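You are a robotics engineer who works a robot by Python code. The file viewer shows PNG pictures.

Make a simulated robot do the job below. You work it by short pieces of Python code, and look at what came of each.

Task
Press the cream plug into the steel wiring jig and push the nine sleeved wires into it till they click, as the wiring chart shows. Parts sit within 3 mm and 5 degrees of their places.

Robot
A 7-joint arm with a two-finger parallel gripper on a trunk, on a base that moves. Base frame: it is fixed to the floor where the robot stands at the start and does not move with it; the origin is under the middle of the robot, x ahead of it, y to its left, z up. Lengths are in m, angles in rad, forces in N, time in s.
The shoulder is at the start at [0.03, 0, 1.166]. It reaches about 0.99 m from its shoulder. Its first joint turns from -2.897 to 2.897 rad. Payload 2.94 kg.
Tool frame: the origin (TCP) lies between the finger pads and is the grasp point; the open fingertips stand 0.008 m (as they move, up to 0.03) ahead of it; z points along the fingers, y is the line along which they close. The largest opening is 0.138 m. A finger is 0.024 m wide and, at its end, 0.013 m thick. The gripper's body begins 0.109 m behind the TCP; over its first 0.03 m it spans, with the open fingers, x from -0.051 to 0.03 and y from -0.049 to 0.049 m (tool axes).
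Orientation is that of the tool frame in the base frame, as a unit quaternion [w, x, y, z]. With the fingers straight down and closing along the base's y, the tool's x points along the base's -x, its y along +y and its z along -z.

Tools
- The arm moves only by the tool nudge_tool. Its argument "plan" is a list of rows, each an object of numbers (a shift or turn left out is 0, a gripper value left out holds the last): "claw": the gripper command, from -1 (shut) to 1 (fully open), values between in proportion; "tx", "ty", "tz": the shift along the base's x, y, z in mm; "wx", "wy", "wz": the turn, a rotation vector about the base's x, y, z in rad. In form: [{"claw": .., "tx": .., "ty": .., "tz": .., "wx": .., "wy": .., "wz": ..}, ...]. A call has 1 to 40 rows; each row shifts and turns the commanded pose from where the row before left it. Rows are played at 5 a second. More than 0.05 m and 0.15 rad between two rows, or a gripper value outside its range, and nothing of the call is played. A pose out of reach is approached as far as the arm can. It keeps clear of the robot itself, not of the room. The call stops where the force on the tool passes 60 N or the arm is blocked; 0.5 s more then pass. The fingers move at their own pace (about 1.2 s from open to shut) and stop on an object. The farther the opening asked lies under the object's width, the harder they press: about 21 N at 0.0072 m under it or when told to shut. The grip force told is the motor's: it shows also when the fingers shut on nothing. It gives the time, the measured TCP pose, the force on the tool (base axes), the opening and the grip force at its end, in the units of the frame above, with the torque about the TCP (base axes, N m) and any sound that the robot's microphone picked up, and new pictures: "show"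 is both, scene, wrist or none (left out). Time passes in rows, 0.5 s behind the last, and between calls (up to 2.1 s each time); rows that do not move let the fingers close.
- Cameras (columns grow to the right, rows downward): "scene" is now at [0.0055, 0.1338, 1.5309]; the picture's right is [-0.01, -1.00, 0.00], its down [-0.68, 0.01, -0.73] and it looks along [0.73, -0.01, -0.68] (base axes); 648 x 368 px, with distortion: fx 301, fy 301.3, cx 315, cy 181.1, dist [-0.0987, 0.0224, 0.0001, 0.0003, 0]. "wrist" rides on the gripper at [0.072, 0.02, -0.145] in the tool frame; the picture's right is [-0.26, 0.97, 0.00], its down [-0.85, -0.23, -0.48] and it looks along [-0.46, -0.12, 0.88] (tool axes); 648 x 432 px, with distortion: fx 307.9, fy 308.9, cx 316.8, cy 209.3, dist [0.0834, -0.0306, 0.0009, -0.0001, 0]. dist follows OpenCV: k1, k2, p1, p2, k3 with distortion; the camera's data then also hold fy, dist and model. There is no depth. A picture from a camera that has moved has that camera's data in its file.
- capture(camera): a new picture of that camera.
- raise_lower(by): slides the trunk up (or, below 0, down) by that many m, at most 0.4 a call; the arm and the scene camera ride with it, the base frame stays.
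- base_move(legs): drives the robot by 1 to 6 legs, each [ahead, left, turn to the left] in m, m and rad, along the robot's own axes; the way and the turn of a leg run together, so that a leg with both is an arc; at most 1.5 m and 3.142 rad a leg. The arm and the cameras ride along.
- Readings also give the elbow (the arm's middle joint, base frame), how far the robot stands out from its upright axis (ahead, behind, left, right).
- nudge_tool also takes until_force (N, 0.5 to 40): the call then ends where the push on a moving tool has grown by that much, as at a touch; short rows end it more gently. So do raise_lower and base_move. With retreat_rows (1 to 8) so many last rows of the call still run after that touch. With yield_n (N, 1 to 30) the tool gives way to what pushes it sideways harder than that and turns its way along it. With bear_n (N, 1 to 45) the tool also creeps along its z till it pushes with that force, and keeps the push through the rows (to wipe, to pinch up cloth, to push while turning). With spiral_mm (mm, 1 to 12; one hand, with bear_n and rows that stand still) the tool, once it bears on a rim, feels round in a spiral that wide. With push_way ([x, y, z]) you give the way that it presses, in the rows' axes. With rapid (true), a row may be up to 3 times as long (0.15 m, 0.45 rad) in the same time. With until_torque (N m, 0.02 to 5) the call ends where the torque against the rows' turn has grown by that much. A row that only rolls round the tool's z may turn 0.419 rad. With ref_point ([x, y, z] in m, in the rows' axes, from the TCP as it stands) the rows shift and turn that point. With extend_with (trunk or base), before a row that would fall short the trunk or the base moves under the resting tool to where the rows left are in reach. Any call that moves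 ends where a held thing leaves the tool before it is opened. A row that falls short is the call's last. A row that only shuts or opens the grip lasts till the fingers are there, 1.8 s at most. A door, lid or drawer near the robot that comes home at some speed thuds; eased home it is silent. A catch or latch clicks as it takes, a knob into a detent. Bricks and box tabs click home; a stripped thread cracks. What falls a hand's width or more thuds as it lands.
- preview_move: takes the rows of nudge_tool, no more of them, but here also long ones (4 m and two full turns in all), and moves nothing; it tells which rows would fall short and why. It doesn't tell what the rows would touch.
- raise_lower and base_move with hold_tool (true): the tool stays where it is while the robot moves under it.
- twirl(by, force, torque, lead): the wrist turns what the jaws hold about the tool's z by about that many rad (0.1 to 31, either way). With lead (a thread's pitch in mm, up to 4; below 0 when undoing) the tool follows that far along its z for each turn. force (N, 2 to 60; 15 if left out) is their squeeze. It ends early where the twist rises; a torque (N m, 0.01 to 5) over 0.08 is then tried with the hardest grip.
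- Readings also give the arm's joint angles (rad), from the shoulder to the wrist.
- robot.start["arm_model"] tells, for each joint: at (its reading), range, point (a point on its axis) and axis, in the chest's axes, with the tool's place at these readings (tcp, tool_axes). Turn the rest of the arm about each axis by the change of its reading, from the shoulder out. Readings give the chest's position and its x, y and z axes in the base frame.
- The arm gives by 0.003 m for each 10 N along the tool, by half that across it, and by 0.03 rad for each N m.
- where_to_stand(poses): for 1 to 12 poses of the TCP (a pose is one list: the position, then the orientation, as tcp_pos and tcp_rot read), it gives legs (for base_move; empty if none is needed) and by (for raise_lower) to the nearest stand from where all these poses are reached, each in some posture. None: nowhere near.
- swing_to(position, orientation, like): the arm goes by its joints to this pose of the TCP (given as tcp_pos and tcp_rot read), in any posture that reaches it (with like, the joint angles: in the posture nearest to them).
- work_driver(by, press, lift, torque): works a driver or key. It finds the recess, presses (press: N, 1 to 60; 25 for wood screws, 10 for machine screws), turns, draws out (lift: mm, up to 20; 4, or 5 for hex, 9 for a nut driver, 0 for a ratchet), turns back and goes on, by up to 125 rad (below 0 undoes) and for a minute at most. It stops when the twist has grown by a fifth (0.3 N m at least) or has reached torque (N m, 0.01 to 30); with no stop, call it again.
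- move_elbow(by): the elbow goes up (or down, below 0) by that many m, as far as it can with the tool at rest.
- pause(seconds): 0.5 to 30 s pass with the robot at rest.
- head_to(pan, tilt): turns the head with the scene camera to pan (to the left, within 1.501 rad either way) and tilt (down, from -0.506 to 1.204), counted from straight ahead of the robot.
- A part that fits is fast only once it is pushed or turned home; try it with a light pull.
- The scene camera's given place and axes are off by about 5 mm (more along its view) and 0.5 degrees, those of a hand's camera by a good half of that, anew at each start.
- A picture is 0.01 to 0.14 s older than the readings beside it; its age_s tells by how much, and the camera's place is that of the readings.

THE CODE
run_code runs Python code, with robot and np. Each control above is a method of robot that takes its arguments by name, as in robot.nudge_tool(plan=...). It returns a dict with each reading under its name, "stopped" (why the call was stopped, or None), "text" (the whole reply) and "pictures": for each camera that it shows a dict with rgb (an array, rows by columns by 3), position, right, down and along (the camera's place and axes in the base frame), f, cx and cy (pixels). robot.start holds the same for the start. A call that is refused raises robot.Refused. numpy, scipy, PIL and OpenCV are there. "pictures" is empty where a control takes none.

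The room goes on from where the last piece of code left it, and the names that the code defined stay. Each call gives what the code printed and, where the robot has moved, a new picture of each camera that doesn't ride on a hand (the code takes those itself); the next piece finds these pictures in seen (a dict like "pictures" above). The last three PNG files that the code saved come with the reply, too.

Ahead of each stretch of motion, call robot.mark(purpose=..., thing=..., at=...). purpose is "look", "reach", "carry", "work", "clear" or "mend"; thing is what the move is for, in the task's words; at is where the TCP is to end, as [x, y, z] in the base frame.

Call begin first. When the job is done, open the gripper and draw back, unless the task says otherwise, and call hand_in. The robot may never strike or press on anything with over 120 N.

Request:
begin()

```text
The code runs in /workdir/runs/start0.
t: 0.0
tcp_pos: [0.3033, 0.3079, 1.0681]
tcp_rot: [-0.001, 0.0, 1.0, 0.0]
force: [0.1, -0.4, -0.3]
ft_torque: [0.01, 0.0, -0.02]
gripper_width: 0.1378
gripper_force: 0.0
joint angles: [-0.41, 0.223, 0.489, 1.979, -0.127, 0.969, 0.962]
elbow: [0.1241, 0.06, 1.5123]
trunk travel left (down, up): [-0.387, 0.067]
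robot x, y, heading: [-0.0004, 0.0037, -0.002]
stands out: [0.355, 0.283, 0.401, 0.283]
chest position: [0.001, -0.0002, 1.1666]
chest axes: [[1.0, 0.0, 0.0], [0.0, 1.0, 0.0], [0.0, 0.0, 1.0]]
head pan, tilt: [-0.014, 0.75]
at 0 s; pictures: scene
```

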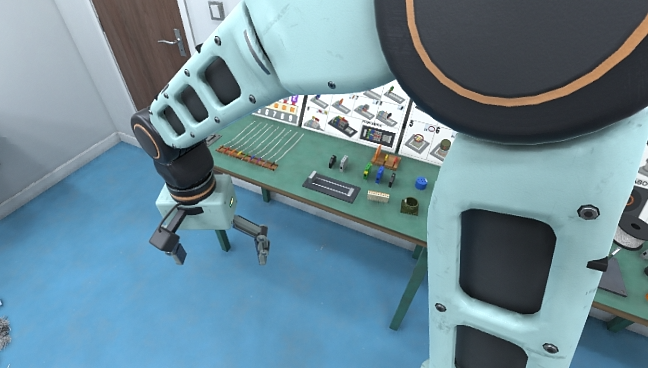

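```python
import pprint
from PIL import Image
s=robot.start
for k,v in s.items():
    if k!='pictures': print(k, v)
def save(p,name,scale=2,box=None):
    im=Image.fromarray(p['rgb'])
    if box: im=im.crop(box)
    im=im.resize((int(im.width*scale),int(im.height*scale)),Image.LANCZOS); im.save(name)
r=robot.capture(camera='scene'); p=r['pictures']['scene']; save(p,'a.png',2.5)
print({k:v for k,v in p.items() if k!='rgb'})
r=robot.capture(camera='wrist'); w=r['pictures']['wrist']; save(w,'b.png')
print({k:v for k,v in w.items() if k!='rgb'})
```

```text
stopped None
text t: 0.0
tcp_pos: [0.3033, 0.3079, 1.0681]
tcp_rot: [-0.001, 0.0, 1.0, 0.0]
force: [0.1, -0.4, -0.3]
ft_torque: [0.01, 0.0, -0.02]
gripper_width: 0.1378
gripper_force: 0.0
joint angles: [-0.41, 0.223, 0.489, 1.979, -0.127, 0.969, 0.962]
elbow: [0.1241, 0.06, 1.5123]
trunk travel left (down, up): [-0.387, 0.067]
robot x, y, heading: [-0.0004, 0.0037, -0.002]
stands out: [0.355, 0.283, 0.401, 0.283]
chest position: [0.001, -0.0002, 1.1666]
chest axes: [[1.0, 0.0, 0.0], [0.0, 1.0, 0.0], [0.0, 0.0, 1.0]]
head pan, tilt: [-0.014, 0.75]
t 0.0
tcp_pos [0.3033, 0.3079, 1.0681]
tcp_rot [-0.001, 0.0, 1.0, 0.0]
force [0.1, -0.4, -0.3]
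ft_torque [0.01, 0.0, -0.02]
gripper_width 0.1378
gripper_force 0.0
joint angles [-0.41, 0.223, 0.489, 1.979, -0.127, 0.969, 0.962]
elbow [0.1241, 0.06, 1.5123]
trunk travel left (down, up) [-0.387, 0.067]
robot x, y, heading [-0.0004, 0.0037, -0.002]
stands out [0.355, 0.283, 0.401, 0.283]
chest position [0.001, -0.0002, 1.1666]
chest axes [[1.0, 0.0, 0.0], [0.0, 1.0, 0.0], [0.0, 0.0, 1.0]]
head pan, tilt [-0.014, 0.75]
arm_model {'at': [-0.40963, 0.22393, 0.48939, 1.97885, -0.12706, 0.96796, 0.9608], 'range': [[-2.86234, 2.86234], [-1.46608, 2.05949], [-2.56563, 2.56563], [0.03491, 2.56563], [-2.86234, 2.86234], [-2.00713, 2.00713], [-3.00197, 3.00197]], 'point': [[0.03, 0.0, -0.14], [0.03, 0.0, 0.0], [0.052, 0.0096, 0.1053], [0.1239, 0.0583, 0.3443], [0.1914, 0.1473, 0.3088], [0.3036, 0.308, 0.1738], [0.3036, 0.308, 0.1038]], 'axis': [[0.0, 0.0, -1.0], [-0.3983, 0.9172, 0.0], [0.2037, 0.0885, 0.975], [-0.772, 0.627, 0.1044], [0.4718, 0.6753, -0.5669], [-0.8198, 0.5727, 0.0], [0.0, 0.0001, -1.0]], 'slides': [False, False, False, False, False, False, False], 'tcp': [0.3036, 0.308, -0.0982], 'tool_axes': [[-1.0, -0.0001, 0.0], [-0.0001, 1.0, 0.0001], [0.0, 0.0001, -1.0]]}
{'position': array([0.0055, 0.1338, 1.5309]), 'right': array([-0.0131, -0.9999,  0.    ]), 'down': array([-0.6817,  0.0089, -0.7315]), 'along': array([ 0.7315, -0.0096, -0.6818]), 'f': 301.0, 'cx': 315.0, 'cy': 181.1, 'fy': 301.3, 'dist': array([-0.0987,  0.0224,  0.0001,  0.0003,  0.    ]), 'model': 'radial', 'age_s': 0.03}
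{'position': array([0.2315, 0.3261, 1.2137]), 'right': array([2.604e-01, 9.655e-01, 8.000e-04]), 'down': array([ 0.8491, -0.2294,  0.4757]), 'along': array([ 0.4595, -0.1232, -0.8796]), 'f': 307.9, 'cx': 316.8, 'cy': 209.3, 'fy': 308.9, 'dist': array([ 0.0834, -0.0306,  0.0009, -0.0001,  0.    ]), 'model': 'radial', 'age_s': 0.031}
at 0 s; pictures: a.png, b.png
```

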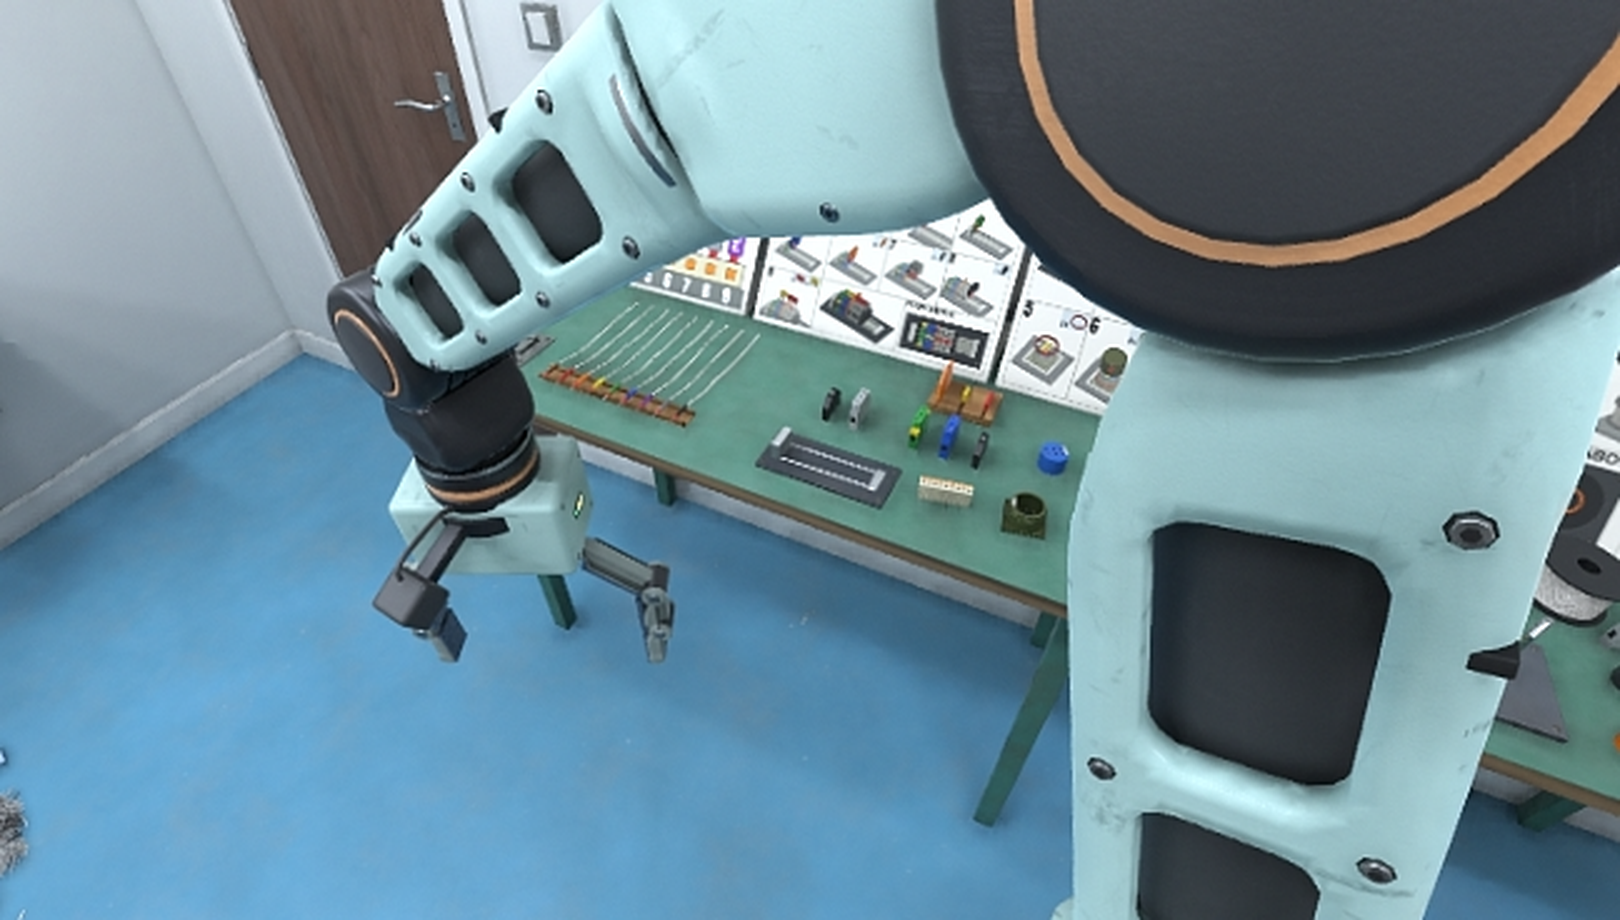

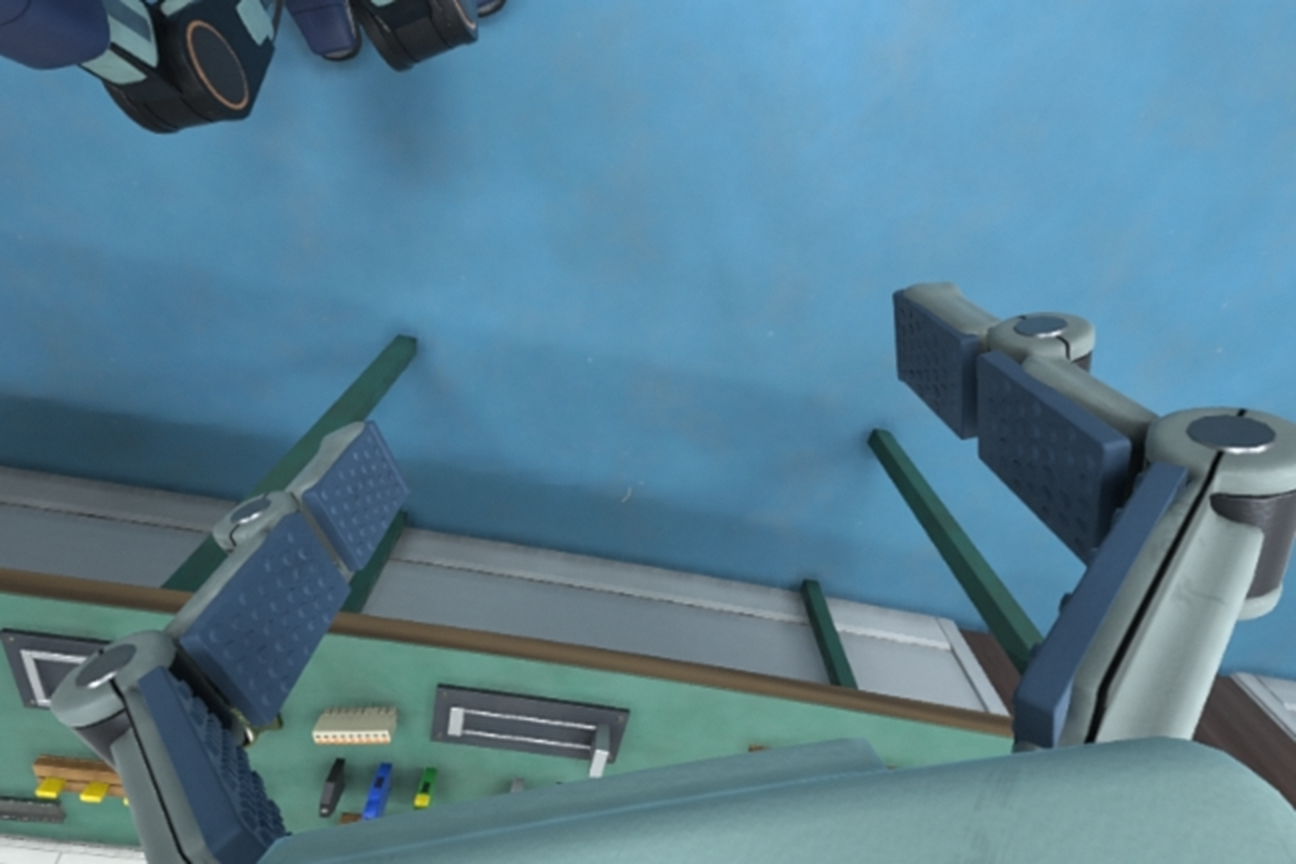

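```python
import cv2
from scipy.spatial.transform import Rotation as Rot
np.set_printoptions(precision=4,suppress=True,linewidth=160)
def K(p): return np.array([[p['f'],0,p['cx']],[0,p.get('fy',p['f']),p['cy']],[0,0,1.]])
def Rc(p):
    R=np.array([p['right'],p['down'],p['along']]).T
    u,_,vt=np.linalg.svd(R); return u@vt
def ray(p,uv):
    x=cv2.undistortPointsIter(np.array([[uv]],float),K(p),np.array(p['dist'],float),None,None,(3,100,1e-9))[0,0]
    d=Rc(p)@np.array([x[0],x[1],1]); return np.array(p['position']),d/np.linalg.norm(d)
def onz(p,uv,z):
    o,d=ray(p,uv); return o+d*(z-o[2])/d[2]
def proj(p,X):
    X=np.atleast_2d(np.array(X,float)); Xc=(X-np.array(p['position']))@Rc(p)
    return cv2.projectPoints(Xc,np.zeros(3),np.zeros(3),K(p),np.array(p['dist'],float))[0][:,0]
def tri(obs):
    A=np.zeros((3,3));b=np.zeros(3)
    for p,uv in obs:
        o,d=ray(p,uv); M=np.eye(3)-np.outer(d,d); A+=M;b+=M@o
    X=np.linalg.solve(A,b); return X,[proj(p,X)[0]-uv for p,uv in obs]
S0=p;W0=w
def sc(uv,s,o=(0,0)): return (np.array(uv,float)+.5)/s-.5+np.array(o)
print(tri([(p,sc((946,484),2.5)),(w,sc((351,737),2))]))
print(tri([(p,sc((882,508),2.5)),(w,sc((440,685),2))]))
print(tri([(p,sc((756,464),2.5)),(w,sc((629,710),2))]))
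print(tri([(p,sc((984,824),2.5)),(w,sc((408,338),2))]))
save(p,'a.png',6,(190,80,440,230))
```

```text
(array([ 0.7071, -0.0868,  0.8167]), [array([0.1034, 0.438 ]), array([0.1941, 0.8015])])
(array([ 0.6987, -0.0024,  0.7825]), [array([-0.0134, -0.0594]), array([-0.03  , -0.1035])])
(array([0.7897, 0.1702, 0.7803]), [array([-0.0392, -0.0933]), array([-0.0917, -0.1679])])
(array([ 0.5805, -0.2777, -0.0627]), [array([-0.2198,  0.7734]), array([-0.0945,  0.9169])])
at 0 s; pictures: a.png
```

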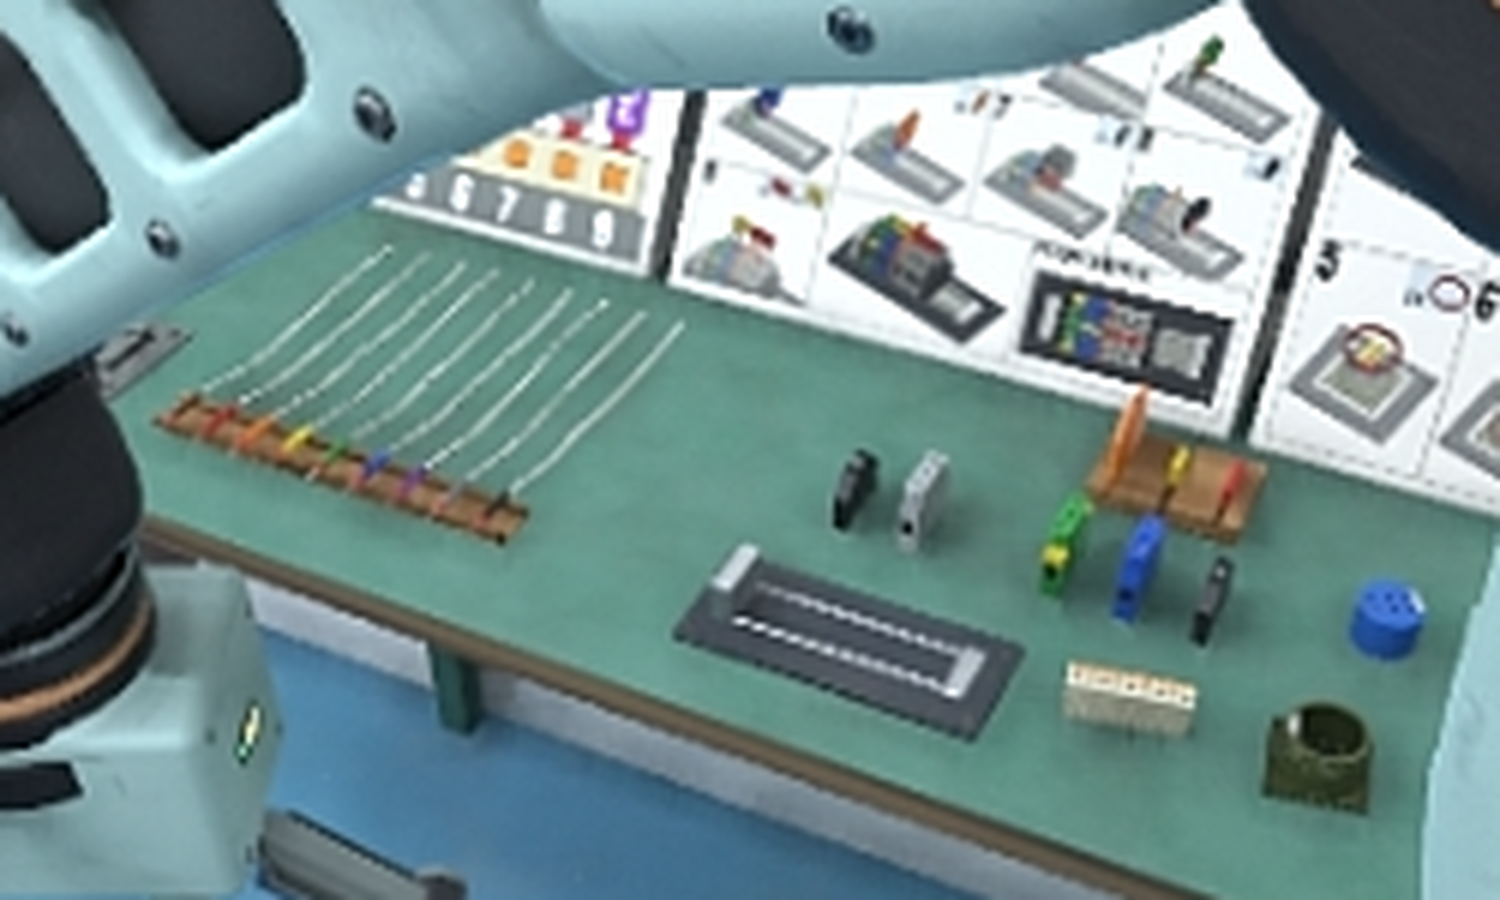

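```python
o=(190,80)
for n,uv,z in [('edgeL',(150,515),.78),('edgeR',(1210,895),.78),('rackFL',(153,424),.78),('rackFR',(503,545),.78),('rackBR',(530,512),.79),('jig',(192,335),.78),('jig2',(105,403),.78),('tail1',(390,247),.78),('tail9',(682,323),.78),('chartBR',(647,278),.78),('chartB',(375,205),.78),('c2BR',(1230,437),.78),('plugL',(1064,718),.78),('plugR',(1190,736),.78)]:
    print(n,onz(p,sc(uv,6,o),z))
print(tri([(p,sc((1070,664),6,o)),(w,sc((390,742),2))]))
```

```text
edgeL [0.9064 0.516  0.78  ]
edgeR [ 0.588  -0.1141  0.78  ]
rackFL [1.005  0.5372 0.78  ]
rackFR [0.8729 0.281  0.78  ]
rackBR [0.8933 0.2645 0.79  ]
jig [1.1133 0.5335 0.78  ]
jig2 [1.0304 0.5777 0.78  ]
tail1 [1.2313 0.4023 0.78  ]
tail9 [1.1207 0.1712 0.78  ]
chartBR [1.1821 0.1988 0.78  ]
chartB [1.2961 0.4236 0.78  ]
c2BR [ 0.9796 -0.2061  0.78  ]
plugL [ 0.7171 -0.0545  0.78  ]
plugR [ 0.7018 -0.1249  0.78  ]
(array([ 0.7242, -0.0547,  0.816 ]), [array([0.0354, 0.1331]), array([0.069 , 0.2445])])
at 0 s; pictures: none, as the robot has not moved
```

```python
TH=np.radians(-26.8)
def Rz(a): return Rot.from_rotvec([0,0,a]).as_matrix()
RB=Rz(TH)
def B2W(q): return RB@np.array(q,float)
def W2B(q): return RB.T@np.array(q,float)
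goal=B2W([0.22,0.58,0])
al=Rz(-TH/2)@goal/np.sinc(TH/2/np.pi)
robot.mark(purpose='reach',thing='cream plug',at=list(goal+RB@np.array(s['tcp_pos'])))
r=robot.base_move(legs=[[float(al[0]),float(al[1]),float(TH)]])
print(r['text'],goal)
w=robot.capture(camera='wrist')['pictures']['wrist']; save(w,'b.png'); W1=w; S1=r['pictures']['scene']
```

```text
t: 5.1
tcp_pos: [0.8643, 0.5626, 1.0685]
tcp_rot: [0.0, 0.226, 0.974, 0.0]
force: [-0.6, -0.3, 0.0]
ft_torque: [-0.01, -0.03, -0.01]
gripper_width: 0.1378
gripper_force: 0.0
joint angles: [-0.41, 0.223, 0.489, 1.979, -0.127, 0.969, 0.96]
elbow: [0.5903, 0.4184, 1.5103]
trunk travel left (down, up): [-0.387, 0.067]
robot x, y, heading: [0.4579, 0.4173, -0.455]
stands out: [0.354, 0.283, 0.401, 0.283]
chest position: [0.4547, 0.4212, 1.1662]
chest axes: [[0.897, -0.442, 0.0002], [0.442, 0.897, 0.0002], [-0.0003, -0.0001, 1.0]]
head pan, tilt: [-0.014, 0.75] [0.4579 0.4185 0.    ]
at 5 s; pictures: scene, b.png
```

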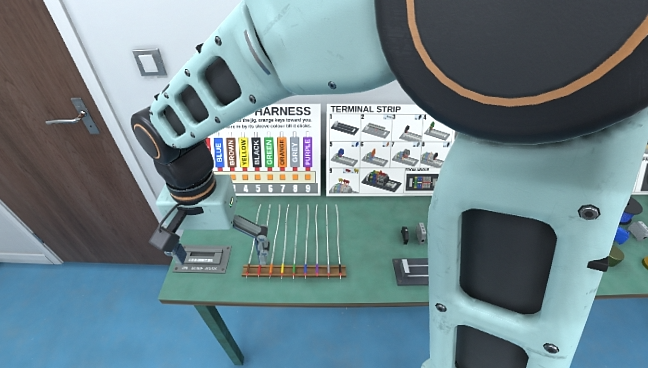

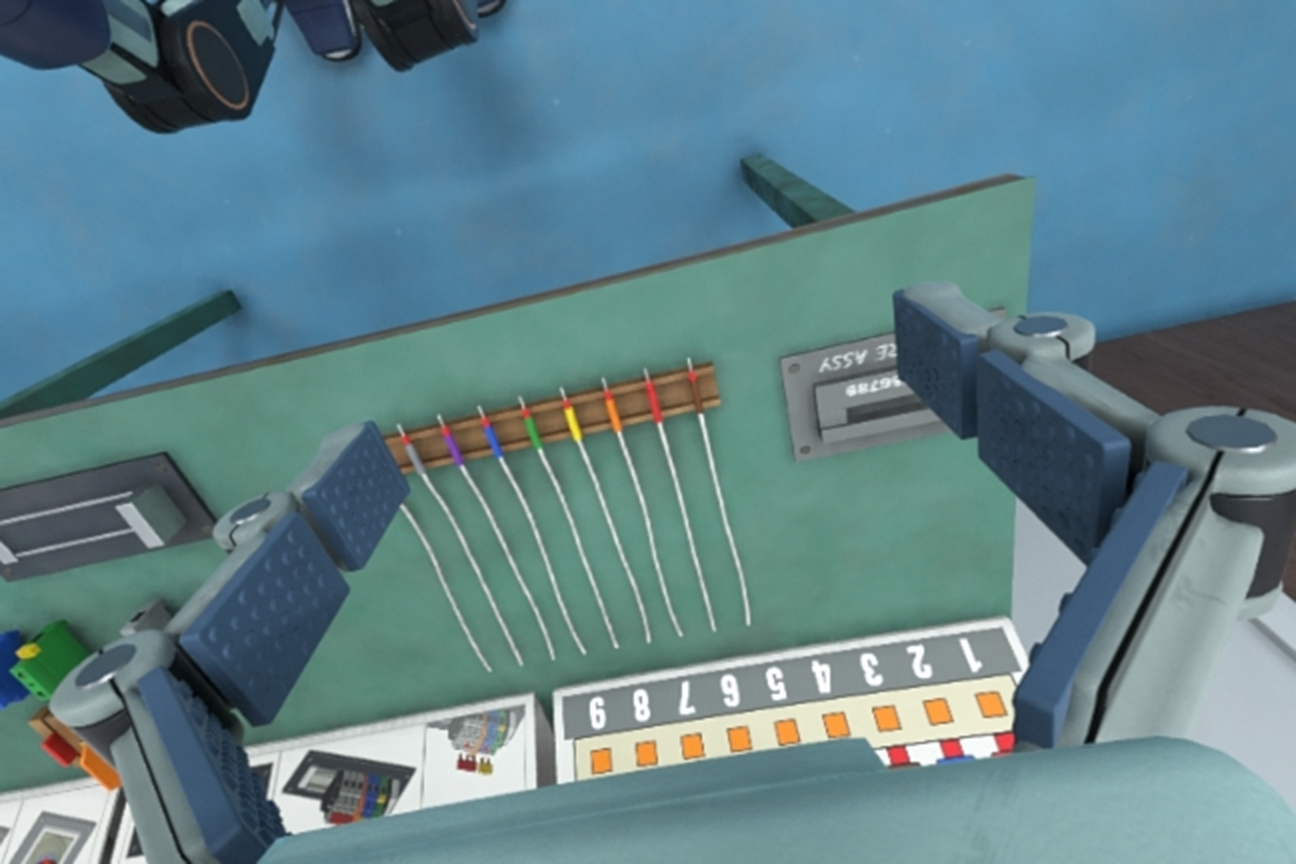

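```python
def cap(cam,n=6):
    ps=[robot.capture(camera=cam)['pictures'][cam] for _ in range(n)]
    q=dict(ps[-1]); q['rgbf']=np.mean([x['rgb'].astype(float) for x in ps],0); q['rgb']=np.clip(q['rgbf']+.5,0,255).astype(np.uint8)
    q['sd']=np.std([x['rgb'].astype(float) for x in ps],0).mean()
    return q
S1=cap('scene',3);W1=cap('wrist',3);print(S1['sd'],W1['sd'])
save(S1,'a.png',9,(195,95,335,205))
save(S1,'b.png',7,(155,195,360,310))
save(W1,'c.png',5,(180,140,520,260))
```

```text
0.5653660116329299 6.84720213439264
at 5 s; pictures: a.png, b.png, c.png
```

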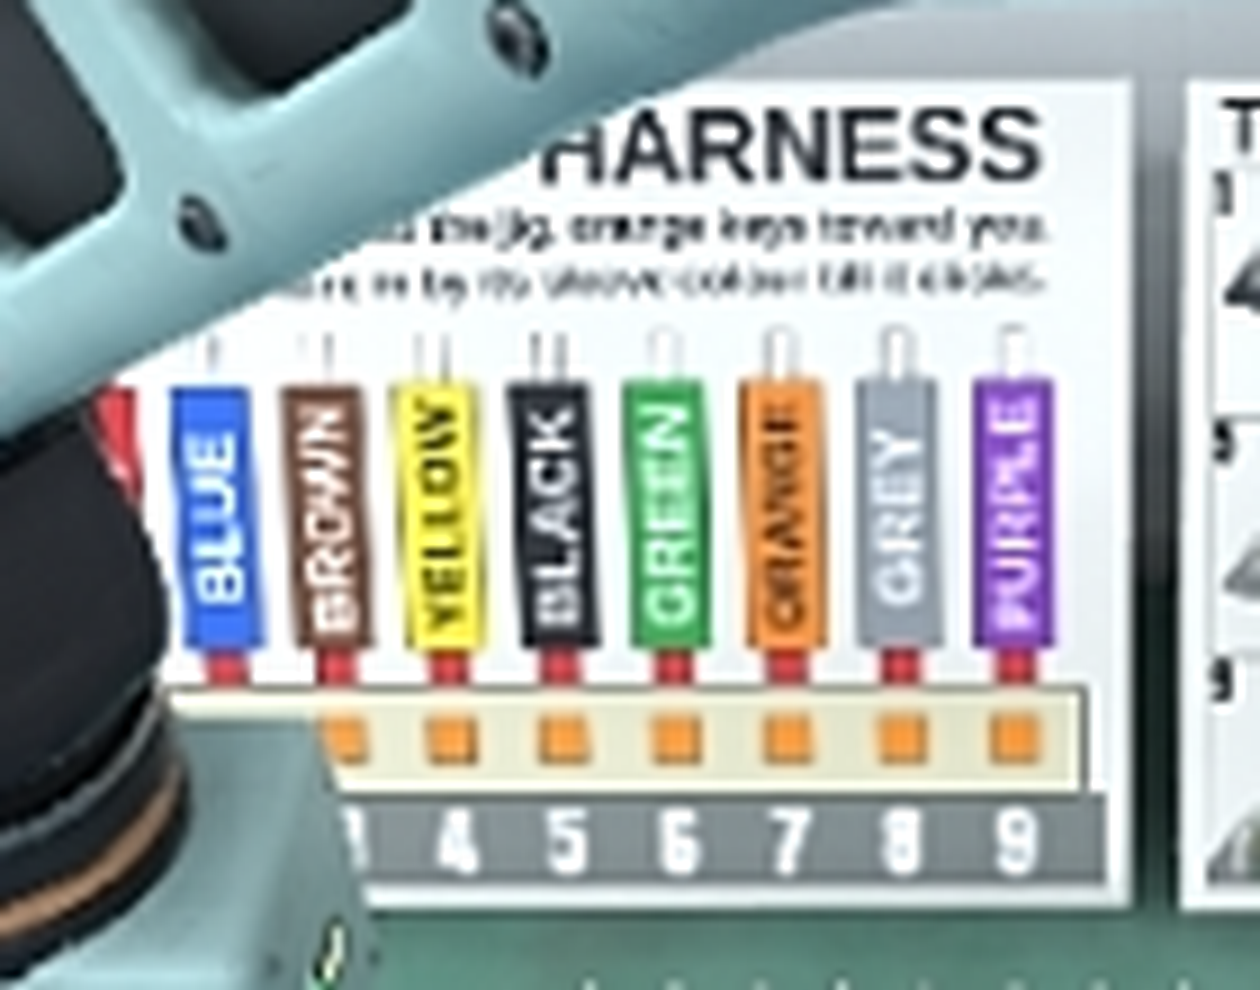

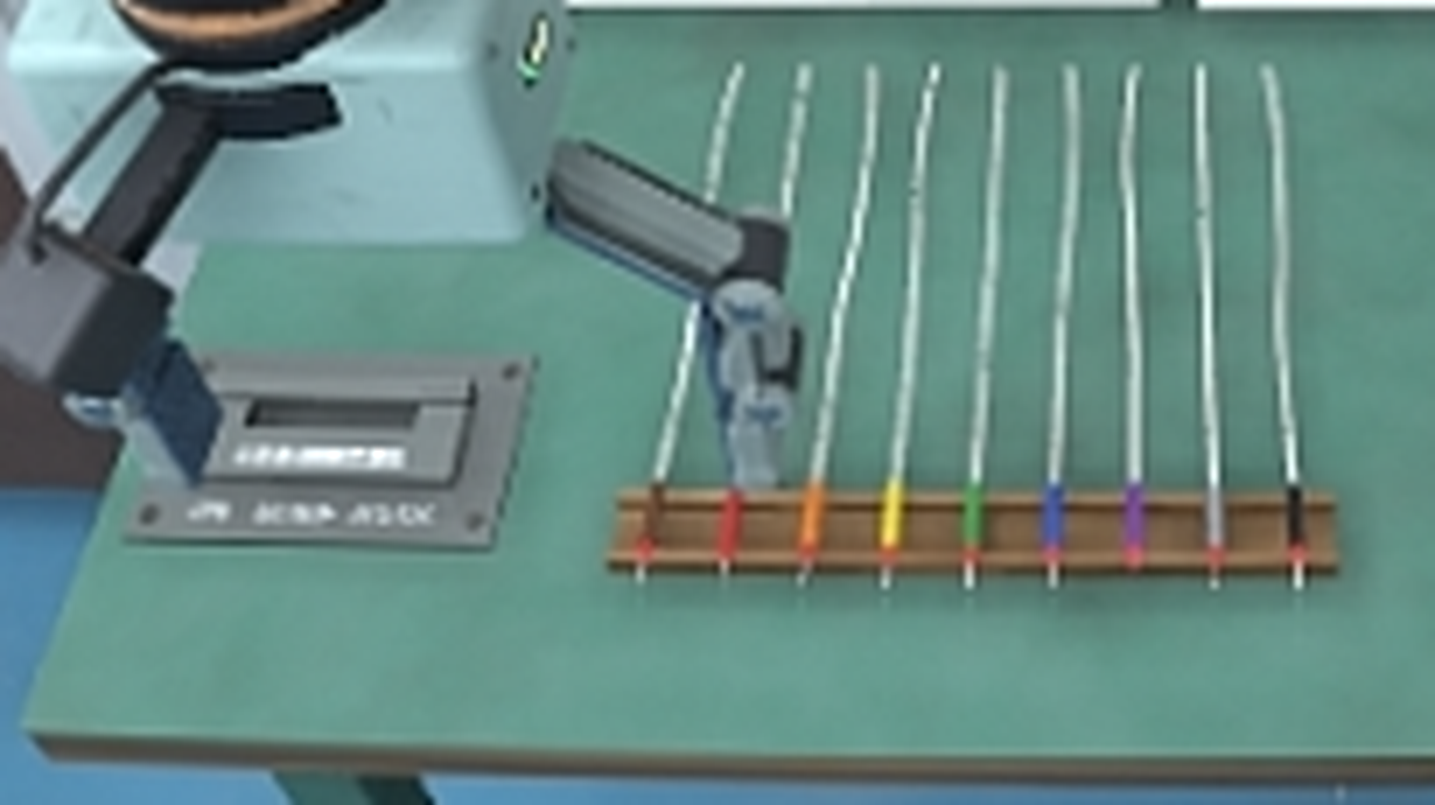

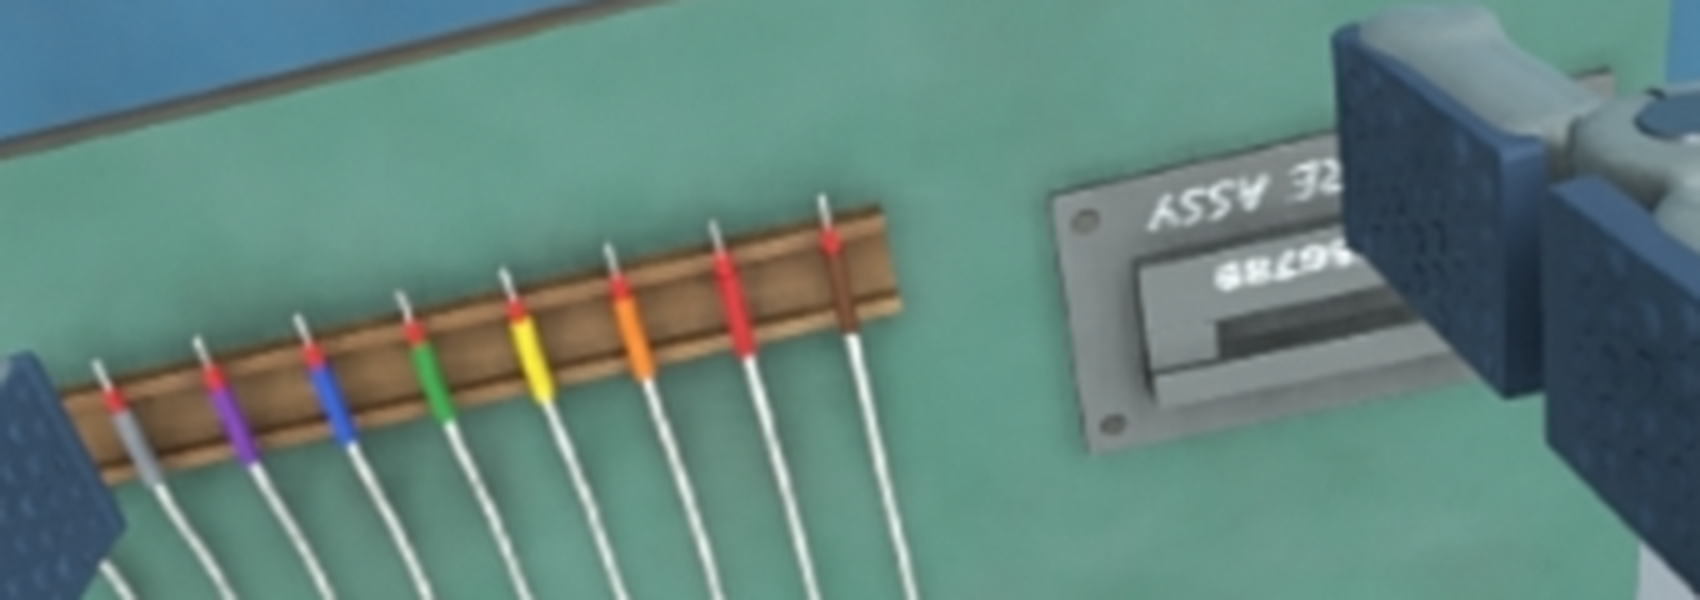

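```python
os_=(155,195);ow=(180,140)
L=[('plate FR',(493,543),(1052,197)),('plate BR',(537,355),(1092,455)),('screw FR',(475,521),(1085,220)),('screw BR',(511,371),(1113,424)),('block FR top',(451,474),(1141,266)),('wall FR top',(468,396),(1154,376)),('wall BR top',(472,378),(1159,406)),('slot FR',(413,427),(1215,321)),
('brown tip',(640,581),(822,197)),('brown end',(659,482),(852,335)),('yellow tip',(885,586),(503,269)),('yellow front',(890,549),(520,320)),('green end',(976,484),(447,424)),('green front',(972,550),(419,344)),('green tip',(970,587),(399,292)),('blue end',(1055,485),(349,445)),('purple end',(1134,485),(252,464)),('grey tip',(1214,587),(96,361))]
for n,a,b in L:
    X,e=tri([(S1,sc(a,7,os_)),(W1,sc(b,5,ow))]); print(n,W2B(X),np.round(e,1).ravel())
```

```text
plate FR [0.6634 0.9733 0.7576] [-0.5  0.9 -0.5  1.8]
plate BR [0.7671 0.9753 0.7474] [ 0.  -0.1 -0.  -0.1]
screw FR [0.673  0.9824 0.7589] [-0.4  0.8 -0.4  1.5]
screw BR [0.7531 0.9831 0.7536] [-0.   0.2  0.1  0.4]
block FR top [0.6951 0.9977 0.758 ] [-0.5  1.  -0.4  1.9]
wall FR top [0.7354 0.9978 0.7586] [-0.1  0.5  0.1  0.9]
wall BR top [0.7469 0.9984 0.7575] [-0.   0.1  0.   0.2]
slot FR [0.7217 1.0201 0.7549] [-0.2  0.5 -0.1  1. ]
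brown tip [0.6339 0.9032 0.7817] [-0.4  0.8 -0.3  1.6]
brown end [0.6839 0.9031 0.776 ] [-0.1  0.2 -0.   0.4]
yellow tip [0.6276 0.805  0.7917] [-0.2  0.7 -0.1  1.2]
yellow front [0.6461 0.8044 0.7888] [-0.1  0.4 -0.   0.7]
green end [0.6739 0.7715 0.792 ] [-0.   0.2  0.   0.4]
green front [0.645  0.772  0.7905] [-0.1  0.3  0.   0.5]
green tip [0.6268 0.7722 0.7923] [-0.2  0.7 -0.   1.2]
blue end [0.6718 0.7398 0.7948] [-0.   0.2  0.   0.4]
purple end [0.6698 0.7085 0.7971] [-0.   0.4  0.   0.6]
grey tip [0.6222 0.6786 0.8006] [-0.1  0.7  0.   1.2]
at 5 s; pictures: none, as the robot has not moved
```

```python
def q2R(q): return Rot.from_quat([q[1],q[2],q[3],q[0]]).as_matrix()
def R2q(R): x=Rot.from_matrix(R).as_quat(); return [float(x[3]),float(x[0]),float(x[1]),float(x[2])]
RD=np.diag([-1.,1,-1])
class St: pass
st=St(); st.r=r; st.log=[]
def upd(r):
    st.r=r; st.p=np.array(r['tcp_pos']); st.R=q2R(r['tcp_rot']); st.log.append({k:v for k,v in r.items() if k!='pictures'}); return r
upd(r); st.cp=st.p.copy(); st.cR=st.R.copy()
def claw(wd): return float(np.clip(wd/0.138*2-1,-1,1))
def mkrows(poses,claws=None,p0=None,R0=None):
    p0=st.cp if p0 is None else p0; R0=st.cR if R0 is None else R0; rows=[]
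    for i,(p1,R1) in enumerate(poses):
        d=(p1-p0)*1000; wv=Rot.from_matrix(R1@R0.T).as_rotvec()
        row=dict(tx=float(d[0]),ty=float(d[1]),tz=float(d[2]),wx=float(wv[0]),wy=float(wv[1]),wz=float(wv[2]))
        if claws is not None and claws[i] is not None: row['claw']=float(claws[i])
        rows.append(row); p0,R0=p1,R1
    return rows
def seg(p0,R0,p1,R1,step=0.04,astep=0.12,n=None,ease=True):
    wv=Rot.from_matrix(R1@R0.T).as_rotvec(); L=np.linalg.norm(p1-p0)
    if n is None: n=max(1,int(np.ceil(max(L/step,np.linalg.norm(wv)/astep))))
    if ease and n>=3:
        wts=np.r_[.35,.75,np.ones(n-2),.7,.3]; ss=np.cumsum(wts)/wts.sum()
    else: ss=np.arange(1,n+1)/n
    return [(p0+(p1-p0)*s,Rot.from_rotvec(wv*s).as_matrix()@R0) for s in ss]
def play(poses,claws=None,**kw):
    r=upd(robot.nudge_tool(plan=mkrows(poses,claws),**kw))
    if r['stopped'] or 'bear_n' in kw or 'yield_n' in kw: st.cp=st.p.copy(); st.cR=st.R.copy()
    else: st.cp=poses[-1][0].copy(); st.cR=poses[-1][1].copy()
    return r
def brief(r=None):
    r=r or st.r
    print('t',r['t'],'B',W2B(r['tcp_pos']),'err mm',np.round(W2B(st.p-st.cp)*1000,1),'rot',np.round(W2B(Rot.from_matrix(st.R@st.cR.T).as_rotvec()),3),'F',np.round(W2B(r['force']),1),'w',r['gripper_width'],r['gripper_force'],'stop',r['stopped'],{k:v for k,v in r.items() if k not in robot.start})
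def goto(p1,R1=None,cl=None,step=0.04,astep=0.12,**kw):
    R1=st.cR if R1 is None else R1
    ps=seg(st.cp,st.cR,np.array(p1,float),R1,step,astep)
    return play(ps,[cl]*len(ps),**kw)
tgt=np.array([0.709,-0.088,0.90]); Rp=Rz(np.radians(-12))@RD
robot.mark(purpose='reach',thing='cream plug',at=[0.709,-0.088,0.825])
goto(tgt,Rp,claw(0.10),step=0.047); brief(); print(st.r['text'])
W2=cap('wrist',4); S2=cap('scene',2)
save(W2,'a.png',2); save(S2,'b.png',8,(175,95,335,205))
```

```text
t 9.0 B [0.6704 0.238  0.8993] err mm [-2.1 -3.1 -0.7] rot [ 0.006  0.002 -0.003] F [-0.3  0.6 -0.3] w 0.1001 0.0 stop None {"joints allow a turn about the tool's z of": [4.712, -2.793]}
t: 9.0
tcp_pos: [0.7057, -0.0898, 0.8993]
tcp_rot: [0.0, 0.106, 0.994, 0.003]
force: [0.0, 0.7, -0.3]
ft_torque: [0.0, 0.03, -0.01]
gripper_width: 0.1001
gripper_force: 0.0
joint angles: [0.742, 0.78, 0.07, 1.59, -0.066, 0.777, -0.892]
elbow: [0.5837, 0.1484, 1.3993]
joints allow a turn about the tool's z of: [4.712, -2.793]
trunk travel left (down, up): [-0.387, 0.067]
robot x, y, heading: [0.4581, 0.4174, -0.455]
stands out: [0.504, 0.283, 0.283, 0.42]
chest position: [0.4551, 0.4214, 1.1662]
chest axes: [[0.897, -0.442, 0.0], [0.442, 0.897, 0.0], [0.0, 0.0, 1.0]]
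head pan, tilt: [-0.014, 0.75]
at 9 s; pictures: scene, a.png, b.png
```

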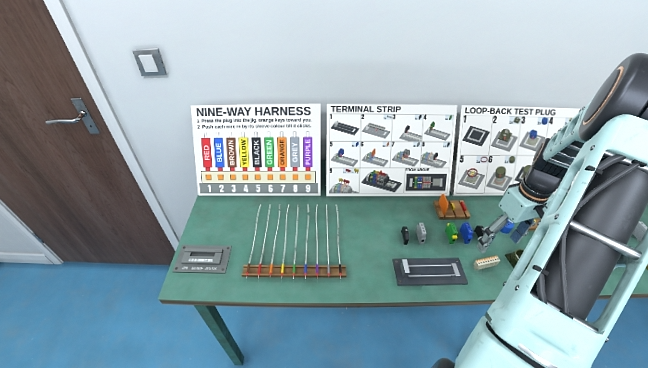

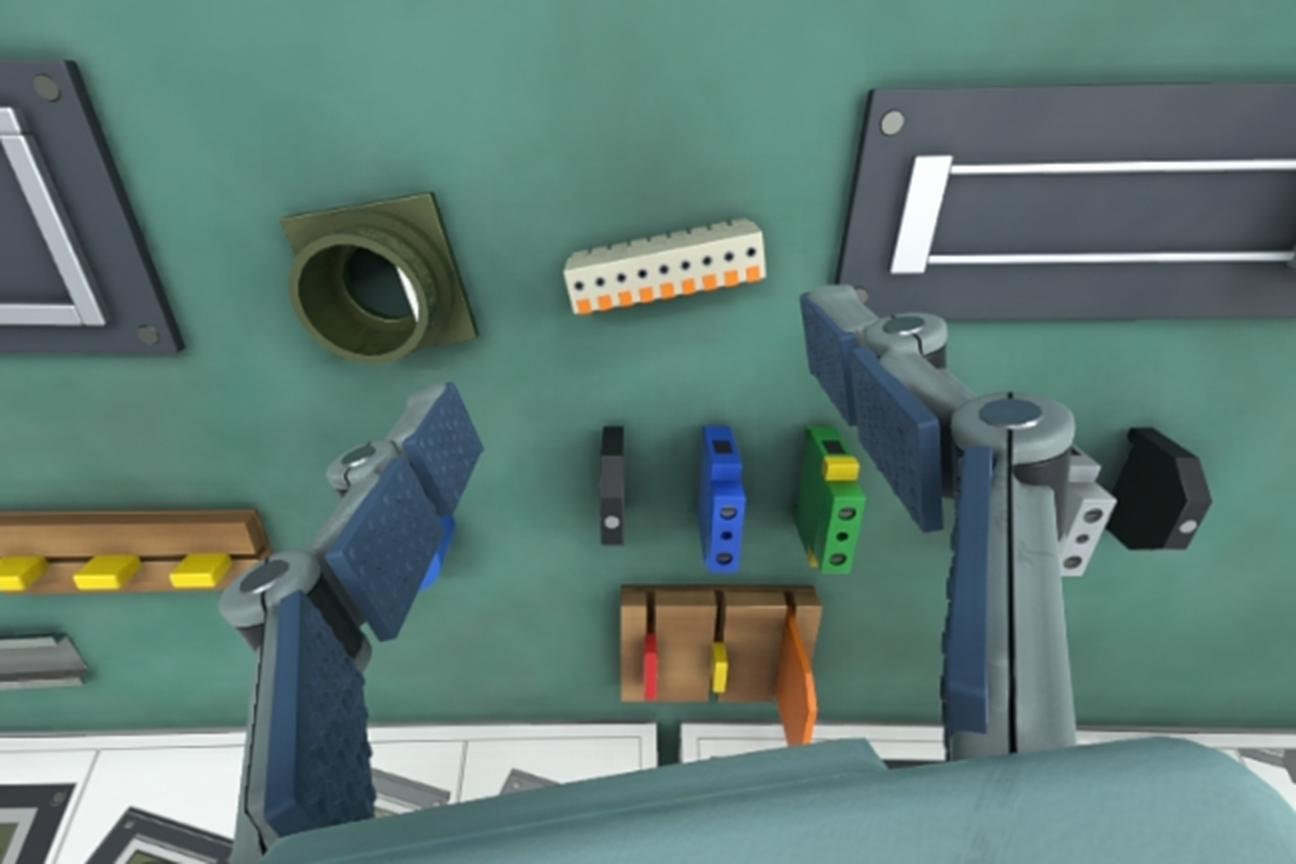

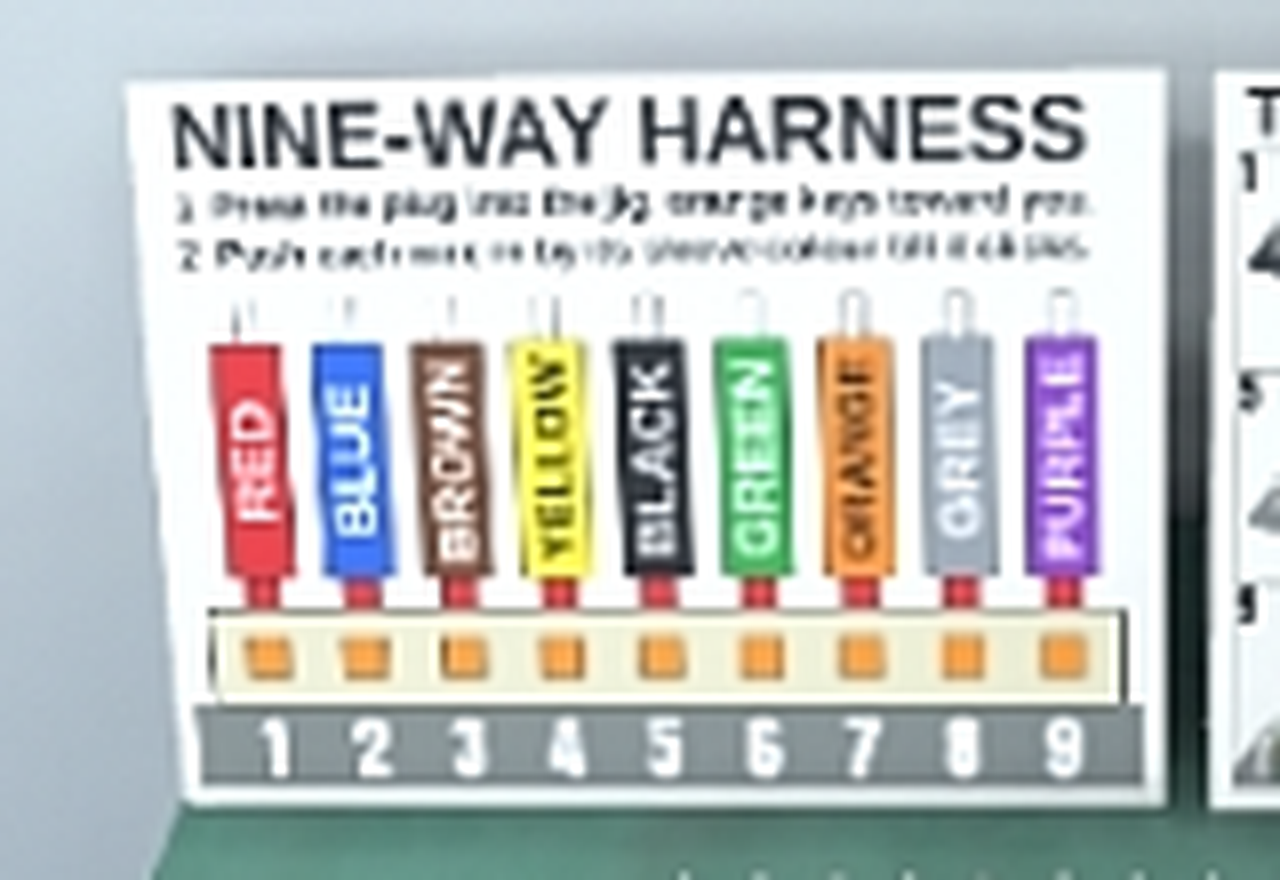

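```python
save(W2,'a.png',12,(272,100,392,168)); save(S2,'b.png',16,(165,235,245,285)); save(S2,'c.png',10,(385,215,535,300))
print({k:v for k,v in W2.items() if k[:3]!='rgb'})
c=robot.capture(camera='wrist'); print(c.keys()); print(c['text'])
```

```text
{'position': array([ 0.6386, -0.0577,  1.0456]), 'right': array([0.4559, 0.89  , 0.0033]), 'down': array([ 0.7825, -0.4026,  0.475 ]), 'along': array([ 0.4241, -0.214 , -0.88  ]), 'f': 307.9, 'cx': 316.8, 'cy': 209.3, 'fy': 308.9, 'dist': array([ 0.0834, -0.0306,  0.0009, -0.0001,  0.    ]), 'model': 'radial', 'age_s': 0.042, 'sd': np.float64(4.645727533127589)}
dict_keys(['stopped', 'text', 'taken', 'pictures'])
taken
at 9 s; pictures: a.png, b.png, c.png
```

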